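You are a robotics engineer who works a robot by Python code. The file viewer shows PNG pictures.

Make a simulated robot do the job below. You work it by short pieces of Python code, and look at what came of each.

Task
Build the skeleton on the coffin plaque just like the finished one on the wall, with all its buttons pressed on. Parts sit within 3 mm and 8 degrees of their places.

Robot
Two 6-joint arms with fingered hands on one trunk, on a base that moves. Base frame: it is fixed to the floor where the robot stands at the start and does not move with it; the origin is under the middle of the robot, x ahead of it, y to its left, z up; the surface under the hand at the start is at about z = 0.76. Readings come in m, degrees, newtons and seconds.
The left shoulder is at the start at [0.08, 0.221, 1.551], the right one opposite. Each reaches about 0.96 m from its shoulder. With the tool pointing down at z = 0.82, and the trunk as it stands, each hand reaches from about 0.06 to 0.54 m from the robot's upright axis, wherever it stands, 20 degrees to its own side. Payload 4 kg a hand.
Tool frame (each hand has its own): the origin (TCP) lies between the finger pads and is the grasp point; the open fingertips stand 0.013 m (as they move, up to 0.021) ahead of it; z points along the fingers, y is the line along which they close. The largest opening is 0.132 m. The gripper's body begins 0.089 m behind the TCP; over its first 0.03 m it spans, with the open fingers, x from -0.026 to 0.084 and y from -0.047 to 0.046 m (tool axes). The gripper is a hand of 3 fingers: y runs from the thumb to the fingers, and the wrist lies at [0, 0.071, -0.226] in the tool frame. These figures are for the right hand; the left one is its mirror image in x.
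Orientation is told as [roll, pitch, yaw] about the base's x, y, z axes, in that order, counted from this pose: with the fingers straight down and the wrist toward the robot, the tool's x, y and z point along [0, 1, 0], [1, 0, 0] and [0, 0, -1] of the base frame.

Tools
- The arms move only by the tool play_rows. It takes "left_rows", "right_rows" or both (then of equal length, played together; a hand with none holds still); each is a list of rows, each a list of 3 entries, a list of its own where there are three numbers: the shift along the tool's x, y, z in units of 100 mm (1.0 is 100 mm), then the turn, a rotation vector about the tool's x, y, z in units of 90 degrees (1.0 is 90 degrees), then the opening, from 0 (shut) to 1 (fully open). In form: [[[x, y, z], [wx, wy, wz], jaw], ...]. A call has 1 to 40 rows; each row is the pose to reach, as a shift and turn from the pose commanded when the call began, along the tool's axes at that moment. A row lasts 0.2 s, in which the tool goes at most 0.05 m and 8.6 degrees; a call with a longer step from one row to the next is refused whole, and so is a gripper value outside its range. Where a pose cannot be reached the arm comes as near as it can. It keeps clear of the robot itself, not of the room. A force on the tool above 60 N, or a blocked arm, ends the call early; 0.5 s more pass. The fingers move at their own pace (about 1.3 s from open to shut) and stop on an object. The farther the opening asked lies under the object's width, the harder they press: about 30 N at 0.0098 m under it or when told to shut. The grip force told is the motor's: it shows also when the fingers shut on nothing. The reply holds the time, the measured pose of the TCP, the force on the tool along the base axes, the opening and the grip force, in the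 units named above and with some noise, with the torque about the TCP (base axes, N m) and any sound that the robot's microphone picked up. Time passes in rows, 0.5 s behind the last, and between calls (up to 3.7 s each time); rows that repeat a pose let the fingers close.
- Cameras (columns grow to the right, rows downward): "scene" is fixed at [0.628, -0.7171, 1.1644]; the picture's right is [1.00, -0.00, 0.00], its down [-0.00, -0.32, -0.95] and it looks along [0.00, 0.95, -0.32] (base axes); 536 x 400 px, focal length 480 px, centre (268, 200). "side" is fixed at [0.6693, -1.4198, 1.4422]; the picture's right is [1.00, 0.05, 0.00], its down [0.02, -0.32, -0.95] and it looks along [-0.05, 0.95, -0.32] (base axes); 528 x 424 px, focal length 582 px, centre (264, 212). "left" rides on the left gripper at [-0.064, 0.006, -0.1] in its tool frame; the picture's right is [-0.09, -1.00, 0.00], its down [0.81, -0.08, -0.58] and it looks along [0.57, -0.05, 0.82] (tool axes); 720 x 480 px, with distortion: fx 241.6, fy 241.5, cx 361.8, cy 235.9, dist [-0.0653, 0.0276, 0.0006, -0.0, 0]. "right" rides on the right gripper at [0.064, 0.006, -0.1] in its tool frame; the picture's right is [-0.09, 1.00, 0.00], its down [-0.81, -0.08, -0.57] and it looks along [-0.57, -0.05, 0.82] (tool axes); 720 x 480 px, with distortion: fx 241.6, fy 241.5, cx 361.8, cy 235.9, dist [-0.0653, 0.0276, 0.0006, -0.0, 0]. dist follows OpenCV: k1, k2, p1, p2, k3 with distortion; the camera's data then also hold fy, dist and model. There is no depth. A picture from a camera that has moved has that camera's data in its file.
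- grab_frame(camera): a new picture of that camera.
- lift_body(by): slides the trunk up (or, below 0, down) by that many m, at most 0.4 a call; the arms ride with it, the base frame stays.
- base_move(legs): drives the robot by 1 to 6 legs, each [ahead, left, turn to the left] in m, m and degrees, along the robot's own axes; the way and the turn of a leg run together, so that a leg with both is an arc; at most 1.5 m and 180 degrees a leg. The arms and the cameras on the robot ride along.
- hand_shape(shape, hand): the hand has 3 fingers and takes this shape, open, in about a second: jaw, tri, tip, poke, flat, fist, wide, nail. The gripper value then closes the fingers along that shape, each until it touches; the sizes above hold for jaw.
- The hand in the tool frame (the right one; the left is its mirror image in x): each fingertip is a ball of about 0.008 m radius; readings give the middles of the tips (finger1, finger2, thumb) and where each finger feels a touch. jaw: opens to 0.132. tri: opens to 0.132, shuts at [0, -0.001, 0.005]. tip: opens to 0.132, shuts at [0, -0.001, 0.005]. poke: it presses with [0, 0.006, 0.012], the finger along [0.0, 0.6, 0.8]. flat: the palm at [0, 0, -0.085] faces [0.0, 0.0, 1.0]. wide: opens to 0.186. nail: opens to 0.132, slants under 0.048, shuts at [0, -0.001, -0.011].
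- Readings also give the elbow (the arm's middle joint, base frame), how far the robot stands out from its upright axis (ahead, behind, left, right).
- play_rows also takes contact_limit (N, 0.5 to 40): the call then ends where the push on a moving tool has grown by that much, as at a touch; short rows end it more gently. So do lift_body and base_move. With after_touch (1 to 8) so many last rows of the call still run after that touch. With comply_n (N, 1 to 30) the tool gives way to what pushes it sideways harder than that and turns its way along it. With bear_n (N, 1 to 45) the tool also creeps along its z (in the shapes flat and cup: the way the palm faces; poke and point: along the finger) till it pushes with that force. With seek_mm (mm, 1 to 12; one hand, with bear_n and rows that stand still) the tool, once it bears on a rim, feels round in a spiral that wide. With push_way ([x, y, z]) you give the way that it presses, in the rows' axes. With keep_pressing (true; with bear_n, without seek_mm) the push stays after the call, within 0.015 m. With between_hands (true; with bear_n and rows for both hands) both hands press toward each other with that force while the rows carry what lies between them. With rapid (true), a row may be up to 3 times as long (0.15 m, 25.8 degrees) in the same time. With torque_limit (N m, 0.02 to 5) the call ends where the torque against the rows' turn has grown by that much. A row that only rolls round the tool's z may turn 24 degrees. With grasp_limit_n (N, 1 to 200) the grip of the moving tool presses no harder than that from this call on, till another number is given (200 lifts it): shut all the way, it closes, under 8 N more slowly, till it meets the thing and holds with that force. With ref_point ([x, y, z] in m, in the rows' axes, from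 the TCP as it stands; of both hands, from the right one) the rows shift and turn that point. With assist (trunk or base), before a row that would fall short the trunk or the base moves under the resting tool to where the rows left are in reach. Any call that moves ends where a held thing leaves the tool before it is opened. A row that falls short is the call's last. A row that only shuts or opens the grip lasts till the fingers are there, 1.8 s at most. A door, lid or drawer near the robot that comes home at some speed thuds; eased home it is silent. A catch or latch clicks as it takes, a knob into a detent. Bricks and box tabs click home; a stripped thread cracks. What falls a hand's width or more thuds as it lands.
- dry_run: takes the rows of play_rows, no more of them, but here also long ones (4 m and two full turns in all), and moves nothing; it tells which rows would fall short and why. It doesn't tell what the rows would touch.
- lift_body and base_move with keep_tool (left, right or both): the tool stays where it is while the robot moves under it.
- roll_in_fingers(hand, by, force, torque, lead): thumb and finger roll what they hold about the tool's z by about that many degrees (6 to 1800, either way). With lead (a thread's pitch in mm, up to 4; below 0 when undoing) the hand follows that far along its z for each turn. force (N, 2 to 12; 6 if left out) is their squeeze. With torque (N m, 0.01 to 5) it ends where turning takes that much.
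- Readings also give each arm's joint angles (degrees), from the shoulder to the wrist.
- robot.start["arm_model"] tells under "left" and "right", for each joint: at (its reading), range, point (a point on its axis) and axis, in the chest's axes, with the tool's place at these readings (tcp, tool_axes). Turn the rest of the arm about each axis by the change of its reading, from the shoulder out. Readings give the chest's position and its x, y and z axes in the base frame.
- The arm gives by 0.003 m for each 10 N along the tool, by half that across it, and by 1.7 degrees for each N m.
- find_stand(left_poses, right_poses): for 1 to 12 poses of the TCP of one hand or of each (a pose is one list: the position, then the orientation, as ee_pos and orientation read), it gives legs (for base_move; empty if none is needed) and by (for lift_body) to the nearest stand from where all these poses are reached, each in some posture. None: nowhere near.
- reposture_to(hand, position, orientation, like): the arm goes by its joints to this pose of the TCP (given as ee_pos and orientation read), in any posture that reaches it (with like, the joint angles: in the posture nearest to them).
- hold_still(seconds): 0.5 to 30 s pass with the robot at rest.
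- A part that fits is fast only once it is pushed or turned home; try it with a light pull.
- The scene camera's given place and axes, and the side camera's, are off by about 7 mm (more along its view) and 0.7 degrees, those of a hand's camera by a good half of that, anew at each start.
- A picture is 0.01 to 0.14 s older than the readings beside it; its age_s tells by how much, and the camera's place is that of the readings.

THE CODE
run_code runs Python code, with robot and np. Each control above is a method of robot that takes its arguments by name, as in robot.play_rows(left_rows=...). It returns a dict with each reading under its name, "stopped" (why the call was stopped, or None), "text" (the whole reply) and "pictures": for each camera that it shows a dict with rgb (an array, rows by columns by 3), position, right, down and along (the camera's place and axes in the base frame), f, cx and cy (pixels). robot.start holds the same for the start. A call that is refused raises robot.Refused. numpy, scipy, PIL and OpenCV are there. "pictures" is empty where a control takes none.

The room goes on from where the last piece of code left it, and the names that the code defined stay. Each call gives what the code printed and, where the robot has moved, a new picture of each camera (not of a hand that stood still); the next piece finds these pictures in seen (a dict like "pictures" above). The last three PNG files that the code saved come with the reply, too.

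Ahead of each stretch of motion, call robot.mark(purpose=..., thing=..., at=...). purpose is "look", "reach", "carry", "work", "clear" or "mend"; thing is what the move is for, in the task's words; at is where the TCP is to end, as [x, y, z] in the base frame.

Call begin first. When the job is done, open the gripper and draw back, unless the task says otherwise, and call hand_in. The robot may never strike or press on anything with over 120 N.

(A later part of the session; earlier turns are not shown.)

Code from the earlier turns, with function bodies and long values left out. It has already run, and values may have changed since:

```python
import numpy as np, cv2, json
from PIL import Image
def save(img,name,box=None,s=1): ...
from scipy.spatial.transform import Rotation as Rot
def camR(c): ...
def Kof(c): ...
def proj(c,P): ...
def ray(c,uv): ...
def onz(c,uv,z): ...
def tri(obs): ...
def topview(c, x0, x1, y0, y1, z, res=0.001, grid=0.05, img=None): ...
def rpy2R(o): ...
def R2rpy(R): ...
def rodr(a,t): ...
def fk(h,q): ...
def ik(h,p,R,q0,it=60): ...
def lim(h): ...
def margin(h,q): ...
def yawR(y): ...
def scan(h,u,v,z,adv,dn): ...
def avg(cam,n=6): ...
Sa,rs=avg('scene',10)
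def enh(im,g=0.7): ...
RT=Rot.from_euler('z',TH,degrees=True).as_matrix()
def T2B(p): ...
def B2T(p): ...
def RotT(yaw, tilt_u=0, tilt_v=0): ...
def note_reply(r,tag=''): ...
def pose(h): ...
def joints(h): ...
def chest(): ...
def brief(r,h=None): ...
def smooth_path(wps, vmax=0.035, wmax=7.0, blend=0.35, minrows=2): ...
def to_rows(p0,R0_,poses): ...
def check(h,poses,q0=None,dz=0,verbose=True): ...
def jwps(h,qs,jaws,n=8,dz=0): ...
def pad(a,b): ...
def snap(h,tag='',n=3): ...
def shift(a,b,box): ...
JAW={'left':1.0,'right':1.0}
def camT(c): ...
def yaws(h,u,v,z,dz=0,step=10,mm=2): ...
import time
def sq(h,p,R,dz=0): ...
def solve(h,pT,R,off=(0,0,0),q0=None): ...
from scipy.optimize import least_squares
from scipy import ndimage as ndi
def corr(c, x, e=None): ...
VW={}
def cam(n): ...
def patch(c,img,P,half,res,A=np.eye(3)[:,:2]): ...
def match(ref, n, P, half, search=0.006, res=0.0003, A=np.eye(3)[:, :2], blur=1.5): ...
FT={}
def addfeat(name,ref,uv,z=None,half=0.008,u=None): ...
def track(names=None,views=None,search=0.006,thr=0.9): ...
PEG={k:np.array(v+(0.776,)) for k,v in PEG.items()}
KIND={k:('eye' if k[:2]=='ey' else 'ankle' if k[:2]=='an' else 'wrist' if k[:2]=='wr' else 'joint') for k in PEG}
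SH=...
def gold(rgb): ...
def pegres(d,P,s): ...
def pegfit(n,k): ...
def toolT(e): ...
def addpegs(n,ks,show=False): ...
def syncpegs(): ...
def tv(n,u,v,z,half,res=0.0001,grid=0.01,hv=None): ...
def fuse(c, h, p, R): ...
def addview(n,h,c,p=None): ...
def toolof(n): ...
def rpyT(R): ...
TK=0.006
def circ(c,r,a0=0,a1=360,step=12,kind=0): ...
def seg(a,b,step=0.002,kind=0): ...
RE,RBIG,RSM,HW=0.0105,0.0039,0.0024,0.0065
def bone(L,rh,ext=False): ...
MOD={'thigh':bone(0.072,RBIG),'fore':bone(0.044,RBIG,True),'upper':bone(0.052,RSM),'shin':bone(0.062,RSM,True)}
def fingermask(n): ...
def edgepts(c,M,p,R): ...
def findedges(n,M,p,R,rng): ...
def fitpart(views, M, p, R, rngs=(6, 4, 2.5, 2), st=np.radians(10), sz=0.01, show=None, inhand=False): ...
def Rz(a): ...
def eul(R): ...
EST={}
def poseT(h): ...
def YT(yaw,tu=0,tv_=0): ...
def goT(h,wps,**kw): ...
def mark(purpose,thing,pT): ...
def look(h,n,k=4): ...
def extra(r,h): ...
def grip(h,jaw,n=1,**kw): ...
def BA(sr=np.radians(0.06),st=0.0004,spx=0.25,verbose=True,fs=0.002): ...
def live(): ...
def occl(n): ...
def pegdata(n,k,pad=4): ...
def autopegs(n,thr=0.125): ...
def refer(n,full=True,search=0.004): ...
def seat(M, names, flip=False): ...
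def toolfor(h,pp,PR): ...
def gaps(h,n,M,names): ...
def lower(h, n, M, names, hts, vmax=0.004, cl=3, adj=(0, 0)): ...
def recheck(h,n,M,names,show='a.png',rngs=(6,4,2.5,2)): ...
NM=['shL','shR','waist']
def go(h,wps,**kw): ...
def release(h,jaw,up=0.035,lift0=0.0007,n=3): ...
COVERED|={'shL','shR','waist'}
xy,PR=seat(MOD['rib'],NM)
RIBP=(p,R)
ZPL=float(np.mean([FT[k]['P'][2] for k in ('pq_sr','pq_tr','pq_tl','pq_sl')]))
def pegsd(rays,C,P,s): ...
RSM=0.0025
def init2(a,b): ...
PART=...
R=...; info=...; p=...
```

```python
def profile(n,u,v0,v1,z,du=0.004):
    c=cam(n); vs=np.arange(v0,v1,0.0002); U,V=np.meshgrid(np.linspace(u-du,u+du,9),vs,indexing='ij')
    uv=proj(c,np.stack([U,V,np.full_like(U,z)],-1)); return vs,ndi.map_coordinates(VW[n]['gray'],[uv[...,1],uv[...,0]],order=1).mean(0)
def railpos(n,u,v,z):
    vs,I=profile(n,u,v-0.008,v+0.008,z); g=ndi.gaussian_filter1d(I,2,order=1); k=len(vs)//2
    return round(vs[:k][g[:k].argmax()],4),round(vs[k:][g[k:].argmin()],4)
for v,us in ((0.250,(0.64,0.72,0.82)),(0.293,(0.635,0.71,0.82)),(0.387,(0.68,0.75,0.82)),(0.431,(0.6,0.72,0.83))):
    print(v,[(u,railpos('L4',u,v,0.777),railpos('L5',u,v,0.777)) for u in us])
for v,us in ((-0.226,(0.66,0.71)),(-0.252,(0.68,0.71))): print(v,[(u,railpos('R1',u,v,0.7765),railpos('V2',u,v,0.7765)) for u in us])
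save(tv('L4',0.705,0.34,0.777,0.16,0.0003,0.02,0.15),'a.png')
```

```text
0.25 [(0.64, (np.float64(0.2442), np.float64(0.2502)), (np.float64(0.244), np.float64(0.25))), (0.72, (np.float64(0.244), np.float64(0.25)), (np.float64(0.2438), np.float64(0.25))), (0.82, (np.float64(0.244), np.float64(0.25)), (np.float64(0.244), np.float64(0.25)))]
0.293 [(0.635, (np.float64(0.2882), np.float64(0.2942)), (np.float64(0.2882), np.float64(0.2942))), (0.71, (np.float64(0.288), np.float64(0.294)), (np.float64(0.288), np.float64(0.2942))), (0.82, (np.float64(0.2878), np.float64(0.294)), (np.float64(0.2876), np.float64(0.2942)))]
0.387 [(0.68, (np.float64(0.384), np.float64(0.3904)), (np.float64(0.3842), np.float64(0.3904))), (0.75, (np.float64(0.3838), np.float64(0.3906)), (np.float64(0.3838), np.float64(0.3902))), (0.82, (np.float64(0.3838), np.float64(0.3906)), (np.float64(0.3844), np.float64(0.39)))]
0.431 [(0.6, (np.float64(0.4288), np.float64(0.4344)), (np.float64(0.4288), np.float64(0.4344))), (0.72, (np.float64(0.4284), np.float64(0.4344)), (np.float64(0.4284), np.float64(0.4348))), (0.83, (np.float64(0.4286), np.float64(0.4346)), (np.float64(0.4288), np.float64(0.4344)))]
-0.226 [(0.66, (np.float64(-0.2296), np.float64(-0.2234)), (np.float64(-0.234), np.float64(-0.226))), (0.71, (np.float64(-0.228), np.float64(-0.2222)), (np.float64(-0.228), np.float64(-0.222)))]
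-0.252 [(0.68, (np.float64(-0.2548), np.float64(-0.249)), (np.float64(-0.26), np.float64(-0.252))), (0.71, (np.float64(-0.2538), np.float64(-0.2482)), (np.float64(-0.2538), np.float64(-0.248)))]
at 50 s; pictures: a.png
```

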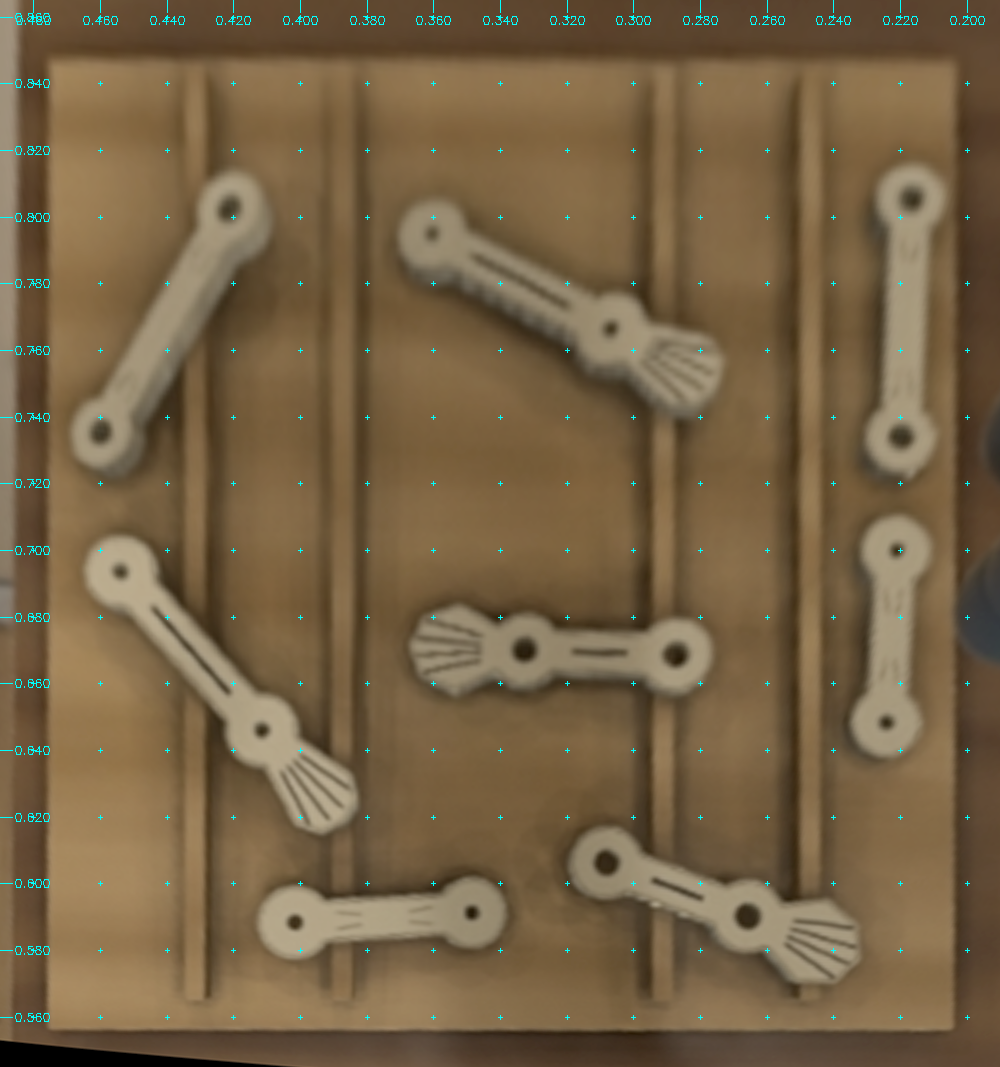

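```python
def sd_poly(P,poly):
    poly=np.array(poly,float); a=poly; b=np.roll(poly,-1,0); e=b-a; w=P[...,None,:]-a
    t=np.clip((w*e).sum(-1)/(e*e).sum(-1),0,1); d=np.linalg.norm(w-t[...,None]*e,axis=-1).min(-1)
    c=((a[:,1]>P[...,None,1])!=(b[:,1]>P[...,None,1]))&(P[...,None,0]<a[:,0]+(P[...,None,1]-a[:,1])*e[:,0]/np.where(e[:,1]==0,1e-12,e[:,1]))
    return np.where(c.sum(-1)%2==1,-d,d)
def sym(pts): pts=[np.array(p)*1e-3 for p in pts]; return pts+[p*[1,-1] for p in pts[::-1]]
OUT={'thigh':([sym([(-36,6.5),(36,6.5)])],[]),'upper':([sym([(-26,6.5),(26,6.5)])],[]),
 'fore':([sym([(-22,6.5),(22,6.5)]),sym([(28,7),(42,13.5),(53,9.5),(57,0.1)])],[]),
 'shin':([sym([(-31,6.5),(31,6.5)]),sym([(38,6.5),(58,11.5),(66,7),(68,0.1)])],[]),
 'rib':([sym([(-66,7),(30,7)]),sym([(-6.5,42),(6.5,42)])],[(-0.021,0,0.029)]),
 'skull':([sym([(-44,8),(-38,16.5),(-18,19)])],[(0.002,0,0.0295)]),
 'pelvis':([sym([(-8.5,8.5),(0,17),(12,26),(20,33),(28,27),(28.5,0.1)])],[])}
def sd2(m,P):
    polys,cs=OUT[m]; cs=cs+[(h[0],h[1],RE) for h in MOD[m]['holes']]
    return np.min([sd_poly(P,q) for q in polys]+[np.linalg.norm(P-[c[0],c[1]],axis=-1)-c[2] for c in cs],0)
def sd3(m,p,R,W):
    q=(W-p)@R; a=sd2(m,q[...,:2]); b=np.abs(q[...,2]+TK/2)-TK/2
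    return np.hypot(np.maximum(a,0),np.maximum(b,0))+np.minimum(np.maximum(a,b),0)
ZT=0.7691
def sd_tray(W):
    d=W[...,2]-ZT
    vs=[0.247+0*W[...,0],0.291,0.387,0.4315,-0.225+(W[...,0]-0.71)*0.03,-0.251+(W[...,0]-0.71)*0.03]
    for v in vs: d=np.minimum(d,np.hypot(np.maximum(np.abs(W[...,1]-v)-0.003,0),np.maximum(W[...,2]-ZT-0.008,0)))
    return d
PLACED={'rib':('rib',*RIBP)}
RB=0.0078; TZ=0.005
def graspframe(ang):
    # tool axes in the part's frame; ang = direction from the thumb to the fingers
    y=np.array([np.cos(np.radians(ang)),np.sin(np.radians(ang)),0]); z=np.array([0,0,-1.]); return np.c_[np.cross(y,z),y,z]
def contacts(m,c,G,dz):
    # c: a point of the pinch line in the part; gives the three tips' y (tool) at touch
    ys=np.arange(0.075,0.0,-0.0002); out=[]
    for x,s in ((0.012,1),(-0.012,1),(0,-1)):
        Q=np.r_[c,-TK/2+dz]+x*G[:,0]+s*ys[:,None]*G[:,1]; d=sd3(m,np.zeros(3),np.eye(3),Q); i=np.argmax(d<0.007)
        out.append(s*ys[i] if d[i]<0.007 else np.nan)
    return np.array(out)
def grasp(k,c,ang,dz,roll=0,pitch=0,gap=0.004):
    m,p,R=PART[k]; G=graspframe(ang)@Rot.from_euler('xy',[roll,pitch],degrees=True).as_matrix(); y=contacts(m,np.array(c),G,dz)
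    if np.isnan(y).any(): return None
    mid=0.5*(max(y[:2])+y[2]); half=0.5*(max(y[:2])-y[2])+gap
    C=np.r_[c,-TK/2+dz]+mid*G[:,1]; tcp=C-TZ*G[:,2]
    tips=np.array([[C+x*G[:,0]+(a+(s*half-a)*t)*G[:,1] for t in np.linspace(0,1,4)] for x,s,a in zip((0.012,-0.012,0),(1,1,-1),y-mid)])
    W=p+tips@R.T; clr=sd_tray(W)
    for kk,o in PART.items():
        if kk!=k and np.linalg.norm(o[1]-p)<0.12: clr=np.minimum(clr,sd3(*o,W))
    return dict(k=k,m=m,c=c,ang=ang,dz=dz,roll=roll,pitch=pitch,tcp=p+R@tcp,R=R@G,open=2*half-0.016,clr=clr.min(1)-RB,hz=tips[:,0,2]+TK/2,y=y-mid,tips=tips,ph=-G.T@tcp,Rh=G.T)
def placeclr(g,names,hgt):
    xy,PR=seat(MOD[g['m']],names); W=np.r_[xy,ZPL+hgt+TK]+g['tips']@PR.T; d=W[...,2]-ZPL
    for k in PEG:
        s=SH[KIND[k]]; rr=np.linalg.norm(W[...,:2]-PEG[k][:2],axis=-1)
        for r_,z in ((s[0],s[1]),(0.0033,max(s[3],s[5]))): d=np.minimum(d,np.hypot(np.maximum(rr-r_,0),np.maximum(W[...,2]-ZPL-z,0)))
    for o in PLACED.values(): d=np.minimum(d,sd3(*o,W))
    return d.min(1)-RB,PR@g['Rh'].T
def search(k,ang,xs,rolls=(0,),pitches=(0,),top=4):
    out=[]
    for x in xs:
      for ro in rolls:
        for pi in pitches:
          for dz in np.arange(-0.001,0.0056,0.0005):
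            g=grasp(k,(x*1e-3,0),ang,dz,ro,pi)
            if g is not None and g['clr'].min()>0.0004:
                out.append((max(np.abs(g['hz']).max()*1e3,0.5)+0.04*abs(x)+0.08*(abs(ro)+abs(pi))+0.3*abs(g['y'][0]-g['y'][1])*1e3,g)); break
    out.sort(key=lambda a:a[0])
    for s,g in out[:top]: print(k,'ang',ang,'x %.0f dz %.1f roll %d pitch %d'%(g['c'][0]*1e3,g['dz']*1e3,g['roll'],g['pitch']),'hz',np.round(g['hz']*1e3,1),'clr',np.round(g['clr']*1e3,1),'y',np.round(g['y']*1e3,1),'rpy',np.round(rpyT(g['R'])))
    return out[0][1] if out else None
t0=time.time()
for k,angs in (('thighB',(90,-90)),('foreA',(90,)),('foreB',(-90,)),('upB',(90,-90)),('shinA',(-90,)),('shinB',(-90,)),('thighA',(90,)),('upA',(90,))):
    for a in angs: search(k,a,range(-24,37,3),rolls=(-5,0,5) if k in('thighB','shinB') else (0,),top=3)
print(time.time()-t0)
```

```text
thighB ang 90 x 3 dz 3.0 roll 0 pitch 0 hz [3. 3. 3.] clr [2.7 1.1 0.7] y [ 13.4  13.4 -13.4] rpy [-8.  8. 54.]
thighB ang 90 x 0 dz 3.5 roll 0 pitch 0 hz [3.5 3.5 3.5] clr [2.8 2.6 0.5] y [ 13.4  13.4 -13.4] rpy [-8.  8. 54.]
thighB ang 90 x 6 dz 3.5 roll 0 pitch 0 hz [3.5 3.5 3.5] clr [3.6 0.8 2.1] y [ 13.4  13.4 -13.4] rpy [-8.  8. 54.]
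thighB ang -90 x 12 dz 3.5 roll 0 pitch 0 hz [3.5 3.5 3.5] clr [10.4  0.5  2.6] y [ 13.4  13.4 -13.4] rpy [   8.   -8. -126.]
thighB ang -90 x 15 dz 3.0 roll 0 pitch 0 hz [3. 3. 3.] clr [11.8  0.7  1.1] y [ 14.2  12.6 -14.2] rpy [   8.   -8. -126.]
thighB ang -90 x 9 dz 4.0 roll 0 pitch 0 hz [4. 4. 4.] clr [9.1 0.6 4.1] y [ 13.4  13.4 -13.4] rpy [   8.   -8. -126.]
foreA ang 90 x 3 dz 2.0 roll 0 pitch 0 hz [2. 2. 2.] clr [1.7 0.8 5.1] y [ 12.1  14.7 -14.7] rpy [  6.   5. 177.]
foreA ang 90 x -21 dz 2.5 roll 0 pitch 0 hz [2.5 2.5 2.5] clr [3.  2.  0.4] y [ 15.5  15.3 -15.5] rpy [  6.   5. 177.]
foreA ang 90 x 6 dz 2.5 roll 0 pitch 0 hz [2.5 2.5 2.5] clr [3.4 0.9 5.2] y [ 11.6  15.2 -15.2] rpy [  6.   5. 177.]
foreB ang -90 x -21 dz 1.0 roll 0 pitch 0 hz [1. 1. 1.] clr [1.  3.9 0.5] y [ 15.3  15.5 -15.5] rpy [  1.   2. 159.]
foreB ang -90 x -24 dz -1.0 roll 0 pitch 0 hz [-1. -1. -1.] clr [2.1 1.9 2.1] y [ 15.7  11.9 -15.7] rpy [  1.   2. 159.]
foreB ang -90 x 3 dz 2.5 roll 0 pitch 0 hz [2.5 2.5 2.5] clr [0.6 1.8 1.7] y [ 14.7  12.1 -14.7] rpy [  1.   2. 159.]
upB ang 90 x -9 dz 1.5 roll 0 pitch 0 hz [1.5 1.5 1.5] clr [0.7 0.9 2.4] y [ 15.   11.8 -15. ] rpy [ -10.   -0. -177.]
upB ang 90 x 3 dz 3.5 roll 0 pitch 0 hz [3.5 3.5 3.5] clr [4.6 0.6 0.9] y [ 13.4  13.4 -13.4] rpy [ -10.   -0. -177.]
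upB ang 90 x -12 dz 2.0 roll 0 pitch 0 hz [2. 2. 2.] clr [0.6 3.6 2.4] y [ 15.3  11.5 -15.3] rpy [ -10.   -0. -177.]
upB ang -90 x 0 dz 4.0 roll 0 pitch 0 hz [4. 4. 4.] clr [0.4 4.4 4.8] y [ 13.4  13.4 -13.4] rpy [10.  0.  3.]
upB ang -90 x -12 dz 2.5 roll 0 pitch 0 hz [2.5 2.5 2.5] clr [2.  0.9 3.1] y [ 11.5  15.3 -15.3] rpy [10.  0.  3.]
upB ang -90 x -3 dz 4.5 roll 0 pitch 0 hz [4.5 4.5 4.5] clr [0.4 4.4 6.6] y [ 13.1  13.3 -13.3] rpy [10.  0.  3.]
shinA ang -90 x 6 dz 3.5 roll 0 pitch 0 hz [3.5 3.5 3.5] clr [2.3 0.4 4.1] y [ 13.4  13.4 -13.4] rpy [  5.   5. 149.]
shinA ang -90 x 0 dz 4.0 roll 0 pitch 0 hz [4. 4. 4.] clr [2.3 0.4 4.1] y [ 13.4  13.4 -13.4] rpy [  5.   5. 149.]
shinA ang -90 x 9 dz 3.5 roll 0 pitch 0 hz [3.5 3.5 3.5] clr [2.5 0.6 4.3] y [ 13.8  13.  -13.8] rpy [  5.   5. 149.]
shinB ang -90 x 0 dz 3.5 roll 0 pitch 0 hz [3.5 3.5 3.5] clr [0.4 8.3 3.3] y [ 13.4  13.4 -13.4] rpy [ -0.  -2. 132.]
shinB ang -90 x -3 dz 3.5 roll 0 pitch 0 hz [3.5 3.5 3.5] clr [0.4 8.4 1.9] y [ 13.4  13.4 -13.4] rpy [ -0.  -2. 132.]
shinB ang -90 x 3 dz 3.5 roll 0 pitch 0 hz [3.5 3.5 3.5] clr [0.4 6.6 4.8] y [ 13.4  13.4 -13.4] rpy [ -0.  -2. 132.]
20.177082777023315
at 50 s; pictures: none, as the robot has not moved
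```

```python
def fkT(h,q):
    cp,cR=chest(); p,R,_,_=fk(h,q); return B2T(cp+cR@p),RT.T@cR@R
def swing(h,a,b,zmin,qa=None,n=10,q5=-110,jaw=None):
    # waypoints (table frame) from pose a to pose b by way of the joints, keeping the TCP on a gentle arc over zmin
    qa=solve(h,a[0],RT@a[1])[0] if qa is None else qa; qb=solve(h,b[0],RT@b[1])[0]; out=[]; q=np.array(qa,float)
    cp,cR=chest()
    for t in np.linspace(0,1,n+1)[1:-1]:
        qq=qa*(1-t)+qb*t; pt=a[0]*(1-t)+b[0]*t; pt[2]=max(pt[2],pt[2]+(zmin-pt[2])*min(1,np.sin(np.pi*t)*1.6))
        pc=cR.T@(T2B(pt)-cp)
        def rf(x):
            p,R,_,_=fk(h,x); return np.r_[(p-pc)*1000,(cR@R)[:2,2]*30,(x[5]-qq[5]),(x[3]-qq[3])*0.1]
        L=lim(h); lo=L[:,0]+4; hi=L[:,1]-4; lo[4]=q5; lo[2]=25
        q=least_squares(rf,np.clip(qq,lo+.1,hi-.1),bounds=(lo,hi)).x; p,R=fkT(h,q); out.append((p,R,None))
    return out+[(b[0],b[1],jaw)]
def showpath(h,w):
    for p,R,j in w: print('   ',np.round(p,3),np.round(rpyT(R)),'tilt %.0f'%np.degrees(np.arccos(-R[2,2])),'wrist',np.round(p+R@[0,0.071,-0.226],2))
def mkpath(h,wps,vmax=0.035,wmax=7.0,hold=1):
    p0,R0_=EST.get(h) or poseT(h); w=[(T2B(p0),RT@R0_,JAW[h])]
    for p,R,j in wps: w.append((T2B(p),RT@R,w[-1][2] if j is None else j))
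    path=smooth_path(w,vmax,wmax)+[w[-1]]*hold; q,m,bad,jump=check(h,path)
    return to_rows(w[0][0],w[0][1],path),w[-1][2],m,bad
def go2(W,dry=False,**kw):
    o={h:mkpath(h,w,**kw) for h,w in W.items()}; n=max(len(v[0]) for v in o.values())
    rows={h+'_rows':v[0]+[v[0][-1]]*(n-len(v[0])) for h,v in o.items()}
    if dry: print(n,[l for l in robot.dry_run(**{k:v[:40] for k,v in rows.items()})['text'].split('\n') if 'fingertips' not in l]); return
    assert n<=40 and all(v[2]>-1 and v[3]==0 for v in o.values())
    r=note_reply(robot.play_rows(**rows))
    for h,v in o.items(): JAW[h]=v[1]; EST[h]=poseT(h)
    brief(r,None if len(o)==2 else h); return r
EST['right']=toolof('V14'); EST['left']=poseT('left')
wR=swing('right',EST['right'],(np.array([0.645,-0.295,0.835]),YT(-135)),0.87,qa=joints('right'),jaw=0.6); showpath('right',wR)
G=grasp('thighB',(0.012,0),-90,0.003); print(G['open'],placeclr(G,['knL','hipL'],0.005)[0],rpyT(placeclr(G,['knL','hipL'],0.005)[1]))
wL=[(G['tcp']-0.06*G['R'][:,2],G['R'],G['open']/0.132),(G['tcp']-0.028*G['R'][:,2],G['R'],None)]
go2({'right':wR,'left':wL},dry=True,wmax=7.5)
```

```text
[ 0.765 -0.012  0.849] [-22. -11.  79.] tilt 24 wrist [0.69 0.03 1.07]
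    [ 0.752 -0.043  0.867] [-27. -27.  63.] tilt 38 wrist [ 0.65 -0.02  1.08]
    [ 0.738 -0.075  0.869] [-18. -42.  38.] tilt 45 wrist [ 0.63 -0.08  1.08]
    [ 0.725 -0.106  0.869] [  7. -46.  -0.] tilt 46 wrist [ 0.61 -0.13  1.08]
    [ 0.712 -0.138  0.869] [ 25. -36. -33.] tilt 43 wrist [ 0.61 -0.18  1.08]
    [ 0.698 -0.169  0.869] [ 29. -22. -55.] tilt 36 wrist [ 0.6  -0.23  1.08]
    [ 0.685 -0.201  0.869] [ 25. -10. -72.] tilt 26 wrist [ 0.61 -0.26  1.08]
    [ 0.672 -0.232  0.867] [ 16.  -2. -88.] tilt 16 wrist [ 0.61 -0.3   1.09]
    [ 0.658 -0.264  0.852] [   2.   -0. -105.] tilt 2 wrist [ 0.63 -0.33  1.08]
    [ 0.645 -0.295  0.835] [   0.    0. -135.] tilt 0 wrist [ 0.59 -0.35  1.06]
0.018799999999996465 [0.0032 0.0032 0.0032] [   0.            0.         -125.38889158]
right rows 37 unreached 0 margin 2.0 max joint step 9 end q [ 24   3 111  37 -95 121]
left rows 8 unreached 0 margin 11.0 max joint step 7 end q [  19   22   83  -13  -74 -142]
37 ['every row is in reach']
at 50 s; pictures: scene, side
```

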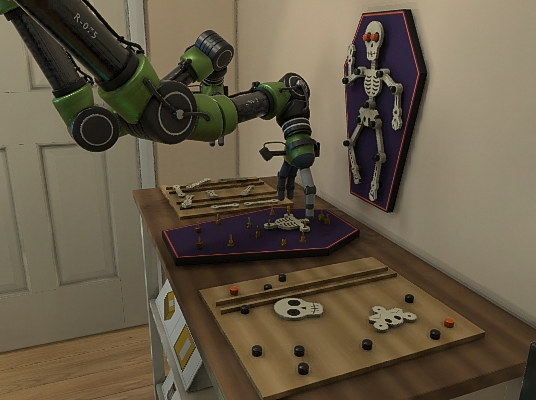

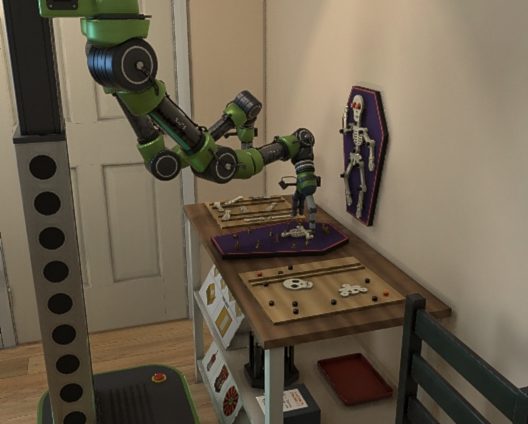

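```python
wR=swing('right',EST['right'],(np.array([0.645,-0.295,0.835]),YT(-135)),0.88,qa=joints('right'),jaw=0.55)
wR[1]=wR[1][:2]+(0.55,)
mark('reach','thigh bone',G['tcp'])
r=go2({'right':wR,'left':wL},wmax=7.5)
look('left','M1'); look('right','V15')
for k in ('pq_br','pq_bl'): pass
refer('M1'); refer('V15')
m,p,R=PART['thighB']
p,R,info=fitpart(['M1'],MOD[m],p,R,show='a.png'); print(np.round(p,4),eul(R),info)
p,R,info=fitpart(['M1','L4','L5','L0'],MOD[m],p,R); print(np.round(p,4),eul(R),info); PART['thighB']=(m,p,R)
print(r['left_fingertips'])
```

```text
right rows 37 unreached 0 margin 2.0 max joint step 9 end q [ 24   3 111  37 -95 121]
left rows 8 unreached 0 margin 11.0 max joint step 7 end q [  19   22   83  -13  -74 -142]
left T [0.7718 0.4384 0.8203] rpyT [   7.6   -7.6 -126. ] F [0.5, -1.4, 0.0] op 0.0201 grip 0.1 q [  19   21   84  -13  -75 -142]
right T [ 0.6473 -0.2938  0.8366] rpyT [   0.    -0.3 -134.8] F [0.1, -0.2, -0.4] op 0.0732 grip 0.0 q [ 24   3 111  37 -96 121]
t 57.4 stopped: None
cost 81.3 of 282
right rot [-0.41 -0.01  0.1 ] +- [0.08 0.06 0.05] mm [-4.  -1.2  0.4] +- [0.4 0.5 0.5] f -0.0007
left rot [0.38 0.01 0.29] +- [0.11 0.08 0.06] mm [-2.4  1.9 -4.1] +- [0.5 0.8 0.9] f 0.0000
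  M1 4 rms 0.25 worst tr_c 0.5 e [ 0.    0.04 -0.01] [0.1 0.  0.2]
  pegs ['wrL'] feats ['tr_c', 'fA_e', 'uA_1']
cost 88.4 of 292
right rot [-0.44 -0.05  0.13] +- [0.07 0.05 0.04] mm [-4.3 -1.8  0.2] +- [0.3 0.3 0.5] f -0.0008
left rot [ 0.39 -0.04  0.33] +- [0.1  0.08 0.06] mm [-2.4  1.8 -3.8] +- [0.5 0.8 0.8] f -0.0002
  V15 5 rms 0.11 worst anR 0.2 e [ 0.02 -0.01  0.01] [-0.3 -0.4  0. ]
  pegs ['elR', 'anR'] feats ['skull_n', 'skull_e', 'tr_a']
[0.7509 0.4504 0.8011] [-76.8 -68.5 -12.3] {'n': [19], 'med': 0.17, 'sd': [8.54, 5.9, 2.95, 9.73, 21.1, 7.42], 'bias': [0.0, 0.0]}
[0.7533 0.4506 0.8002] [-66.1 -71.  -21.2] {'n': [13, 36, 25, 41], 'med': 0.31, 'sd': [0.24, 0.12, 0.35, 1.28, 0.18, 0.51], 'bias': [1.58, -0.02]}
[[-0.0117, 0.0167, 0.0047], [0.0124, 0.0174, 0.005], [0.0001, -0.0186, 0.0043]]
at 57 s; pictures: scene, right, left, side, a.png
```

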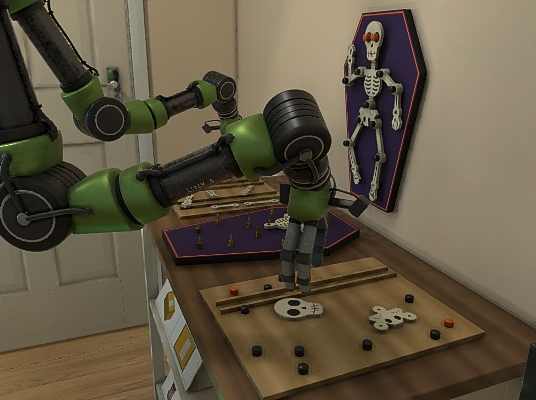

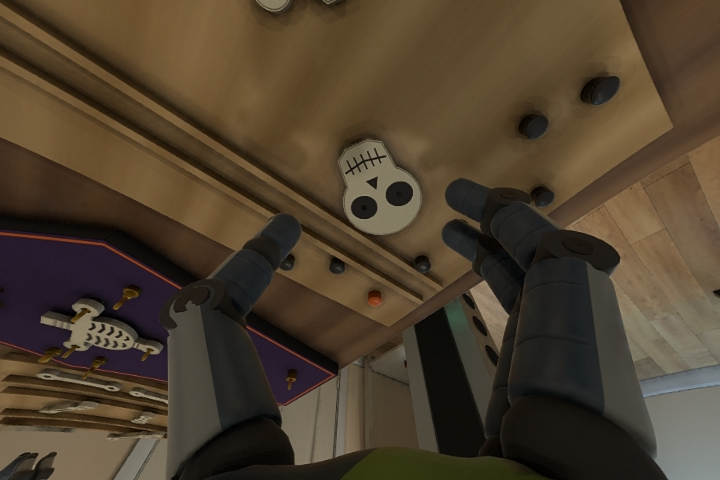

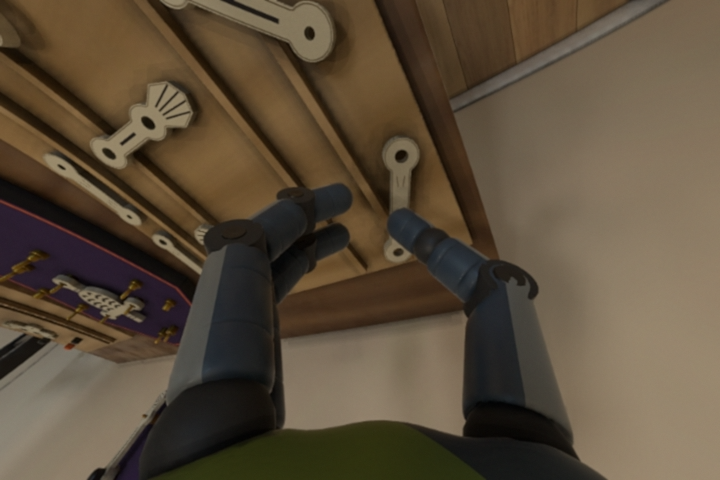

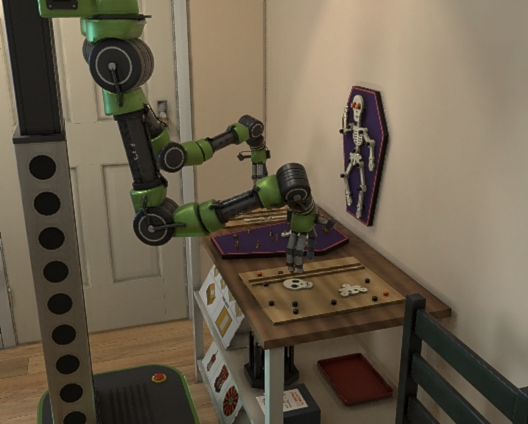

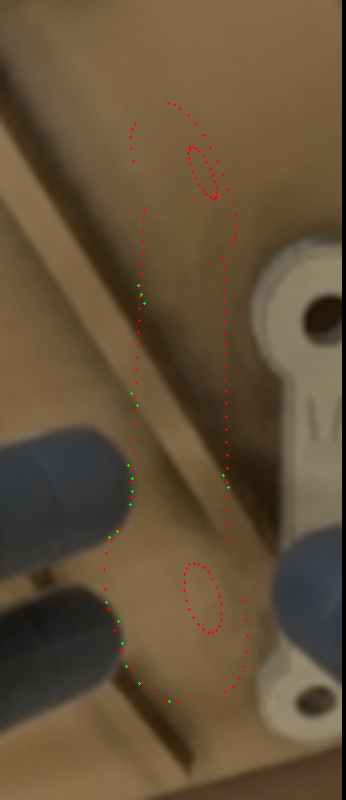

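```python
FT['tB_1']['dead']=True
c=cam('M1'); a=onz(c,(400.5,156.5),0.776)[0]; b=onz(c,(398,252.5),0.776)[0]; print(a,b,np.linalg.norm(a-b))
p,R,info=fitpart(['M1'],MOD['thigh'],*init2(a,b),rngs=(5,4,2.5,2),show='a.png'); print(np.round(p,4),eul(R),info); PART['thighB']=('thigh',p,R)
im=cv2.resize(enh(c['rgb'],0.8),None,fx=2.5,fy=2.5,interpolation=cv2.INTER_CUBIC)
for k,(m,p,R) in PART.items():
    if k in('skull','pelvis'): continue
    for u in proj(c,p+np.c_[MOD[m]['E'][:,:2],np.zeros(len(MOD[m]['E']))]@R.T): cv2.circle(im,tuple(np.round(u*2.5+0.75).astype(int)),1,(255,0,0),-1)
save(im,'b.png',(0,0,1300,800))
Sx,_=avg('scene',8); save(np.vstack([enh(Sa['rgb'])[170:225,150:300],enh(Sx['rgb'])[170:225,150:300]]),'c.png',None,9)
```

```text
[0.76363299 0.46097489 0.776     ] [0.83553583 0.4253762  0.776     ] 0.08023269629539523
[0.7944 0.4459 0.7824] [ -7.8  -4.9 -26.6] {'n': [109], 'med': 0.11, 'sd': [0.44, 0.23, 0.89, 0.97, 0.61, 0.09], 'bias': [0.21, -0.34]}
at 57 s; pictures: a.png, b.png, c.png
```

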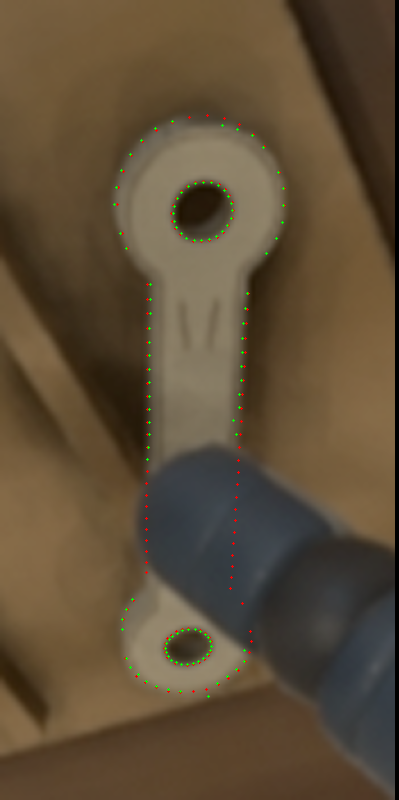

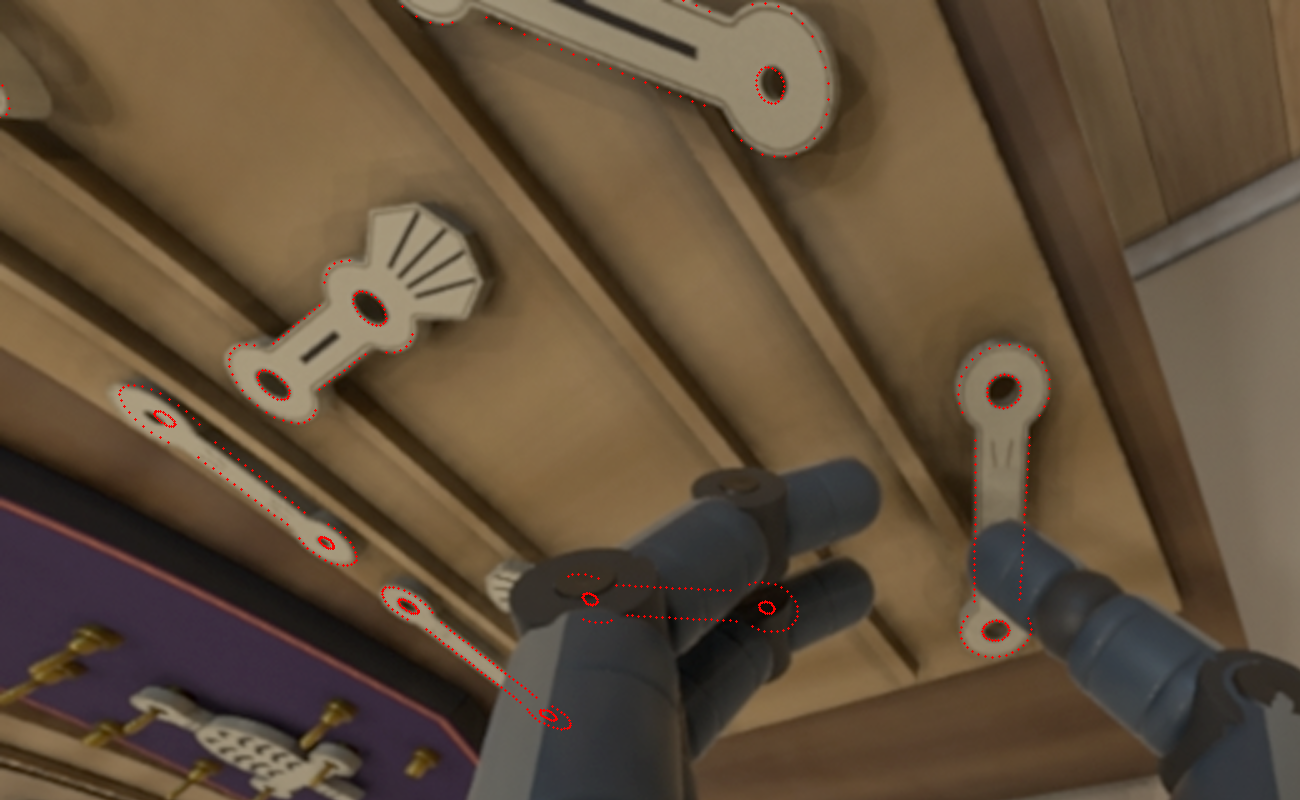

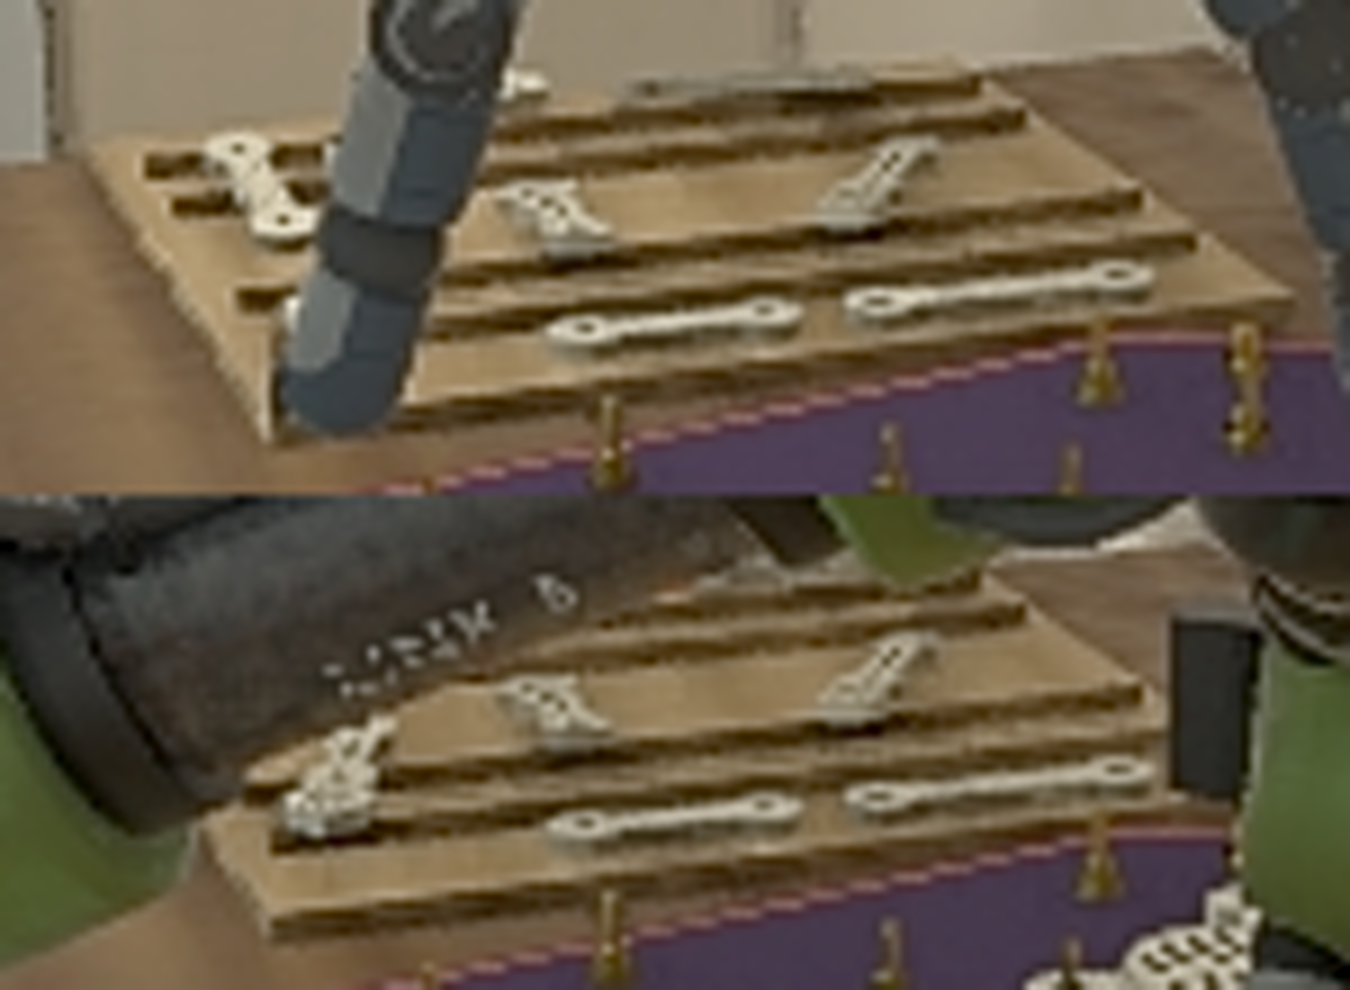

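```python
import os
print(os.getcwd(), sorted(os.listdir('.'))[:200])
print(r['text'])
```

```text
/workdir/runs/start0 ['.link', '.mark', '.new', '.shown', 'a.png', 'b.png', 'c.png', 'now.json', 'pics', 'printed.txt']
t: 57.4
left_ee_pos: [0.5706, 0.6799, 0.8203]
left_orientation: [7.6, -7.6, -105.6]
left_contact_force: [0.5, -1.4, 0.0]
left_ft_torque: [-0.01, 0.0, -0.06]
left_opening: 0.0201
left_grasp_force: 0.1
left_shape: jaw
left_fingertips: [[-0.0117, 0.0167, 0.0047], [0.0124, 0.0174, 0.005], [0.0001, -0.0186, 0.0043]]
left_joint angles: [19.4, 21.4, 0.0, 84.1, -13.1, -74.9, -142.4]
left_elbow: [0.2693, 0.4295, 0.9978]
right_ee_pos: [0.7091, -0.0498, 0.8366]
right_orientation: [0.0, -0.3, -114.4]
right_contact_force: [0.1, -0.2, -0.4]
right_ft_torque: [0.0, -0.02, 0.0]
right_opening: 0.0732
right_grasp_force: 0.0
right_shape: jaw
right_fingertips: [[0.012, 0.0443, 0.0054], [-0.0127, 0.0454, 0.0051], [0.0002, -0.0456, 0.0042]]
right_joint angles: [23.7, 3.2, 0.0, 110.7, 36.8, -95.6, 121.0]
right_elbow: [0.3523, -0.0963, 0.9627]
left joints allow a turn about the tool's z of: [20.0, -80.0]
right joints allow a turn about the tool's z of: [50.0, -30.0]
trunk travel left (down, up): [-0.585, 0.255]
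robot x, y, heading: [0.1415, 0.0846, 20.4]
stands out: [0.658, 0.29, 0.482, 0.438]
chest position: [0.1426, 0.0847, 1.3323]
chest axes: [[0.9359, 0.3523, -0.0024], [-0.3523, 0.9359, -0.0002], [0.0022, 0.001, 1.0]]
at 57 s; pictures: none, as the robot has not moved
```

```python
fs=sorted(os.listdir('pics')); print(len(fs),[f for f in fs if 'scene' in f or 'side' in f][-60:])
```

```text
532 ['152_scene.json', '152_scene.png', '152_side.json', '152_side.png', '160_scene.json', '160_scene.png', '160_side.json', '160_side.png', '162_scene.json', '162_scene.png', '162_side.json', '162_side.png', '169_scene.json', '169_scene.png', '169_side.json', '169_side.png', '180_scene.json', '180_scene.png', '180_side.json', '180_side.png', '186_scene.json', '186_scene.png', '186_side.json', '186_side.png', '192_scene.json', '192_scene.png', '192_side.json', '192_side.png', '198_scene.json', '198_scene.png', '198_side.json', '198_side.png', '204_scene.json', '204_scene.png', '204_side.json', '204_side.png', '206_scene.json', '206_scene.png', '206_side.json', '206_side.png', '216_scene.json', '216_scene.png', '216_side.json', '216_side.png', '217_scene.json', '217_scene.png', '218_scene.json', '218_scene.png', '219_scene.json', '219_scene.png', '220_scene.json', '220_scene.png', '221_scene.json', '221_scene.png', '222_scene.json', '222_scene.png', '223_scene.json', '223_scene.png', '224_scene.json', '224_scene.png']
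at 57 s; pictures: none, as the robot has not moved
```

```python
ims=[]
for n in ('152','186','198','204','206','216'):
    a=np.array(Image.open('pics/%s_scene.png'%n).convert('RGB'))[168:196,190:280]; b=np.array(Image.open('pics/%s_side.png'%n).convert('RGB'))[187:215,215:305]
    ims.append(np.hstack([a,b]))
save(enh(np.vstack(ims)),'a.png',None,8)
```

```text
at 57 s; pictures: a.png
```

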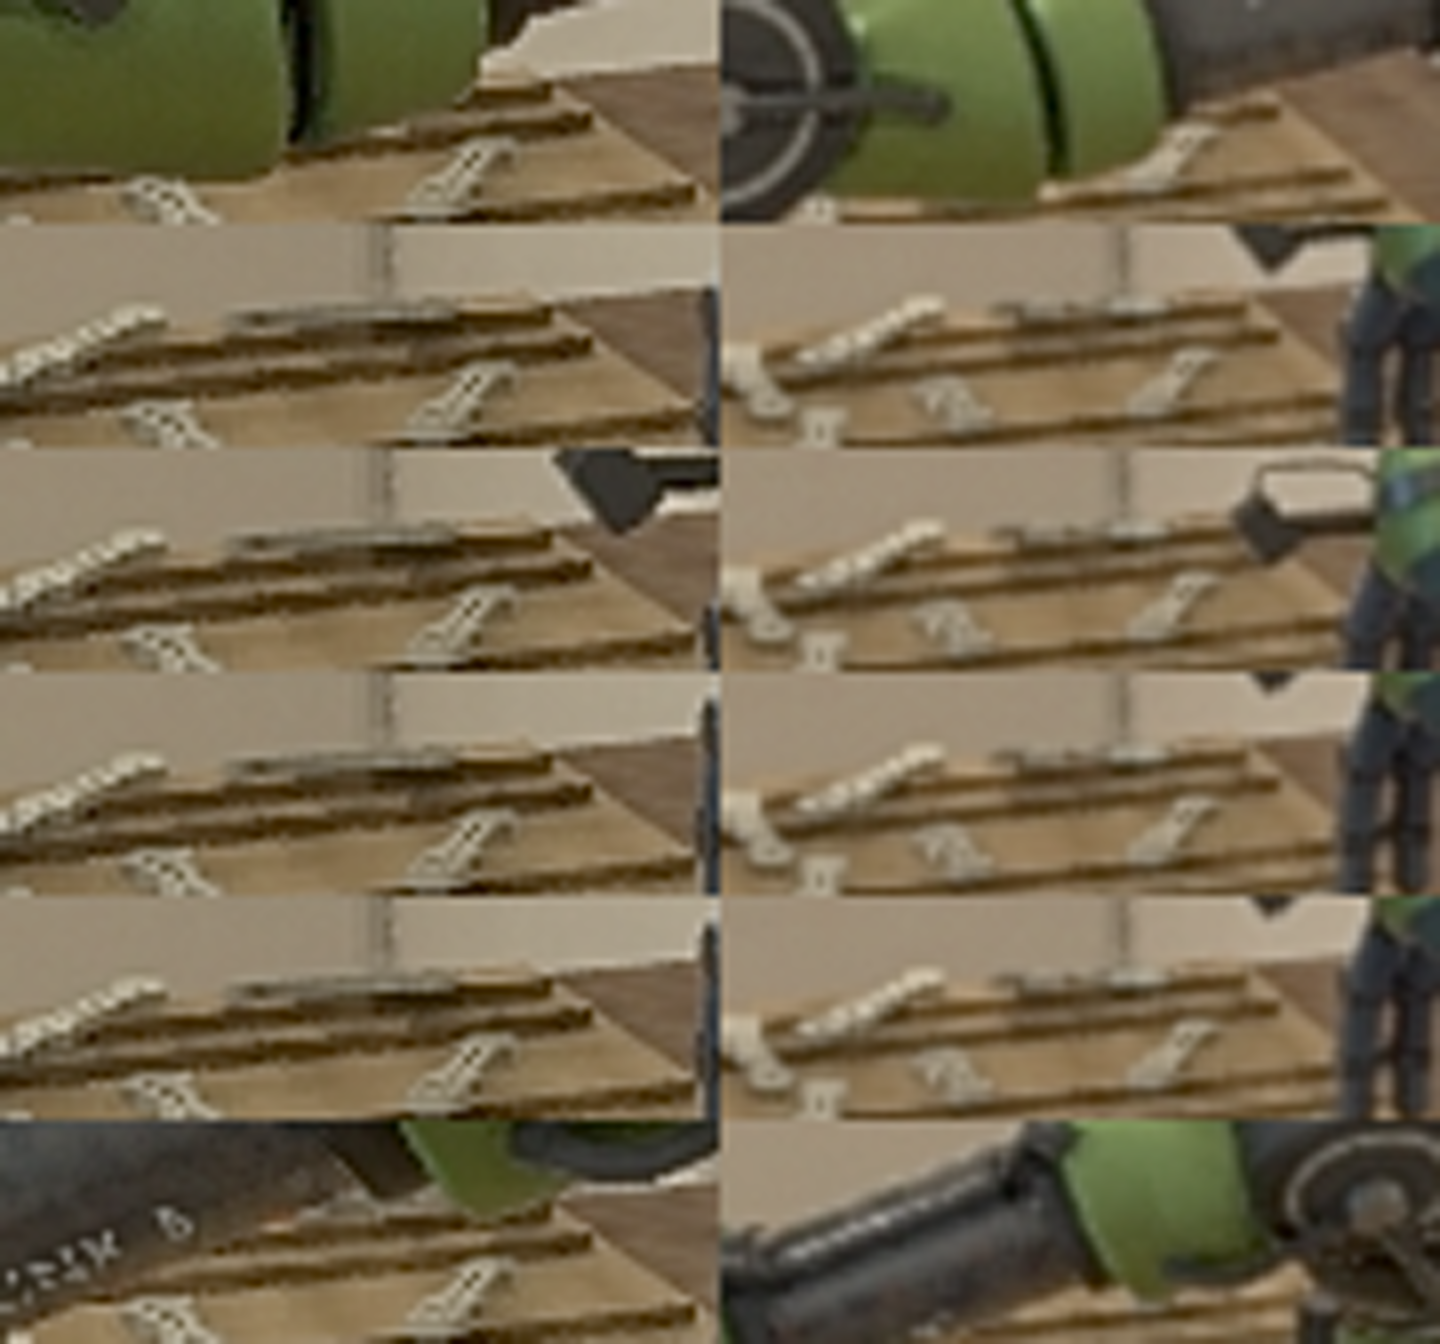

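```python
G=search('thighB',-90,range(-15,28,3),rolls=(-4,0,4),top=8)
for x in (0,6,12):
    g=grasp('thighB',(x*1e-3,0),-90,0.003); print(x,np.round(g['clr']*1e3,1),g['tcp'],sq('left',g['tcp'],RT@g['R']))
```

```text
thighB ang -90 x -6 dz 4.0 roll 0 pitch 0 hz [4. 4. 4.] clr [0.8 0.5 3.7] y [ 13.4  13.4 -13.4] rpy [   5.   -8. -117.]
thighB ang -90 x -9 dz 4.0 roll 0 pitch 0 hz [4. 4. 4.] clr [0.6 1.1 3.4] y [ 13.4  13.4 -13.4] rpy [   5.   -8. -117.]
thighB ang -90 x -6 dz 3.0 roll -4 pitch 0 hz [3.9 3.9 2.1] clr [0.7 0.7 1.5] y [ 13.4  13.4 -13.4] rpy [   5.  -12. -118.]
thighB ang -90 x 0 dz 4.5 roll 0 pitch 0 hz [4.5 4.5 4.5] clr [1.8 0.5 4.7] y [ 13.2  13.2 -13.2] rpy [   5.   -8. -117.]
thighB ang -90 x -9 dz 3.0 roll -4 pitch 0 hz [3.9 3.9 2.1] clr [0.5 1.3 1.2] y [ 13.4  13.4 -13.4] rpy [   5.  -12. -118.]
thighB ang -90 x -3 dz 4.5 roll 0 pitch 0 hz [4.5 4.5 4.5] clr [1.5 0.7 4.4] y [ 13.2  13.2 -13.2] rpy [   5.   -8. -117.]
thighB ang -90 x 3 dz 4.5 roll 0 pitch 0 hz [4.5 4.5 4.5] clr [2.1 0.5 4.9] y [ 13.2  13.2 -13.2] rpy [   5.   -8. -117.]
thighB ang -90 x 6 dz 4.5 roll 0 pitch 0 hz [4.5 4.5 4.5] clr [2.5 0.6 5.2] y [ 13.2  13.2 -13.2] rpy [   5.   -8. -117.]
0 [ 0.3 -1.   3.2] [0.79432923 0.44672975 0.78735371] [18, 27, 70, -20, -71, -131] m41
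6 [ 1.2 -0.9  3.7] [0.79967327 0.44405037 0.78786575] [18, 28, 69, -20, -71, -131] m41
12 [ 2.7 -0.7  4.2] [0.80501731 0.441371   0.78837779] [17, 29, 67, -21, -71, -130] m42
at 57 s; pictures: none, as the robot has not moved
```

```python
for a in (-90,-80,-100): search('thighB',a,range(12,40,3),rolls=(0,),top=4)
```

```text
thighB ang -90 x 36 dz 0.0 roll 0 pitch 0 hz [0. 0. 0.] clr [8.3 0.5 2.8] y [ 14.6  15.4 -15.4] rpy [   5.   -8. -117.]
thighB ang -90 x 33 dz 1.5 roll 0 pitch 0 hz [1.5 1.5 1.5] clr [9.9 0.6 4. ] y [ 16.1  14.5 -16.1] rpy [   5.   -8. -117.]
thighB ang -90 x 39 dz -1.0 roll 0 pitch 0 hz [-1. -1. -1.] clr [7.1 2.4 1.1] y [ 10.1  16.1 -16.1] rpy [   5.   -8. -117.]
thighB ang -90 x 30 dz 2.5 roll 0 pitch 0 hz [2.5 2.5 2.5] clr [10.8  0.7  4.8] y [ 16.4  13.4 -16.4] rpy [   5.   -8. -117.]
thighB ang -80 x 36 dz -1.0 roll 0 pitch 0 hz [-1. -1. -1.] clr [7.2 1.7 1.5] y [ 15.  15. -15.] rpy [   4.   -8. -107.]
thighB ang -80 x 33 dz 0.5 roll 0 pitch 0 hz [0.5 0.5 0.5] clr [8.9 0.5 2.8] y [ 16.  12. -16.] rpy [   4.   -8. -107.]
thighB ang -80 x 39 dz -1.0 roll 0 pitch 0 hz [-1. -1. -1.] clr [5.9 4.6 1.7] y [ 10.  16. -16.] rpy [   4.   -8. -107.]
thighB ang -80 x 30 dz 2.0 roll 0 pitch 0 hz [2. 2. 2.] clr [10.4  0.8  4.2] y [ 16.4  10.4 -16.4] rpy [   4.   -8. -107.]
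thighB ang -100 x 36 dz 1.0 roll 0 pitch 0 hz [1. 1. 1.] clr [9.4 0.4 2. ] y [ 13.4  16.6 -16.6] rpy [   6.   -7. -127.]
thighB ang -100 x 33 dz 2.0 roll 0 pitch 0 hz [2. 2. 2.] clr [10.3  0.4  3.8] y [ 15.3  16.7 -16.7] rpy [   6.   -7. -127.]
thighB ang -100 x 30 dz 3.0 roll 0 pitch 0 hz [3. 3. 3.] clr [10.8  0.7  5.3] y [ 16.   16.6 -16.6] rpy [   6.   -7. -127.]
thighB ang -100 x 39 dz 1.0 roll 0 pitch 0 hz [1. 1. 1.] clr [9.3 1.4 0.5] y [ 10.   16.2 -16.2] rpy [   6.   -7. -127.]
at 57 s; pictures: none, as the robot has not moved
```

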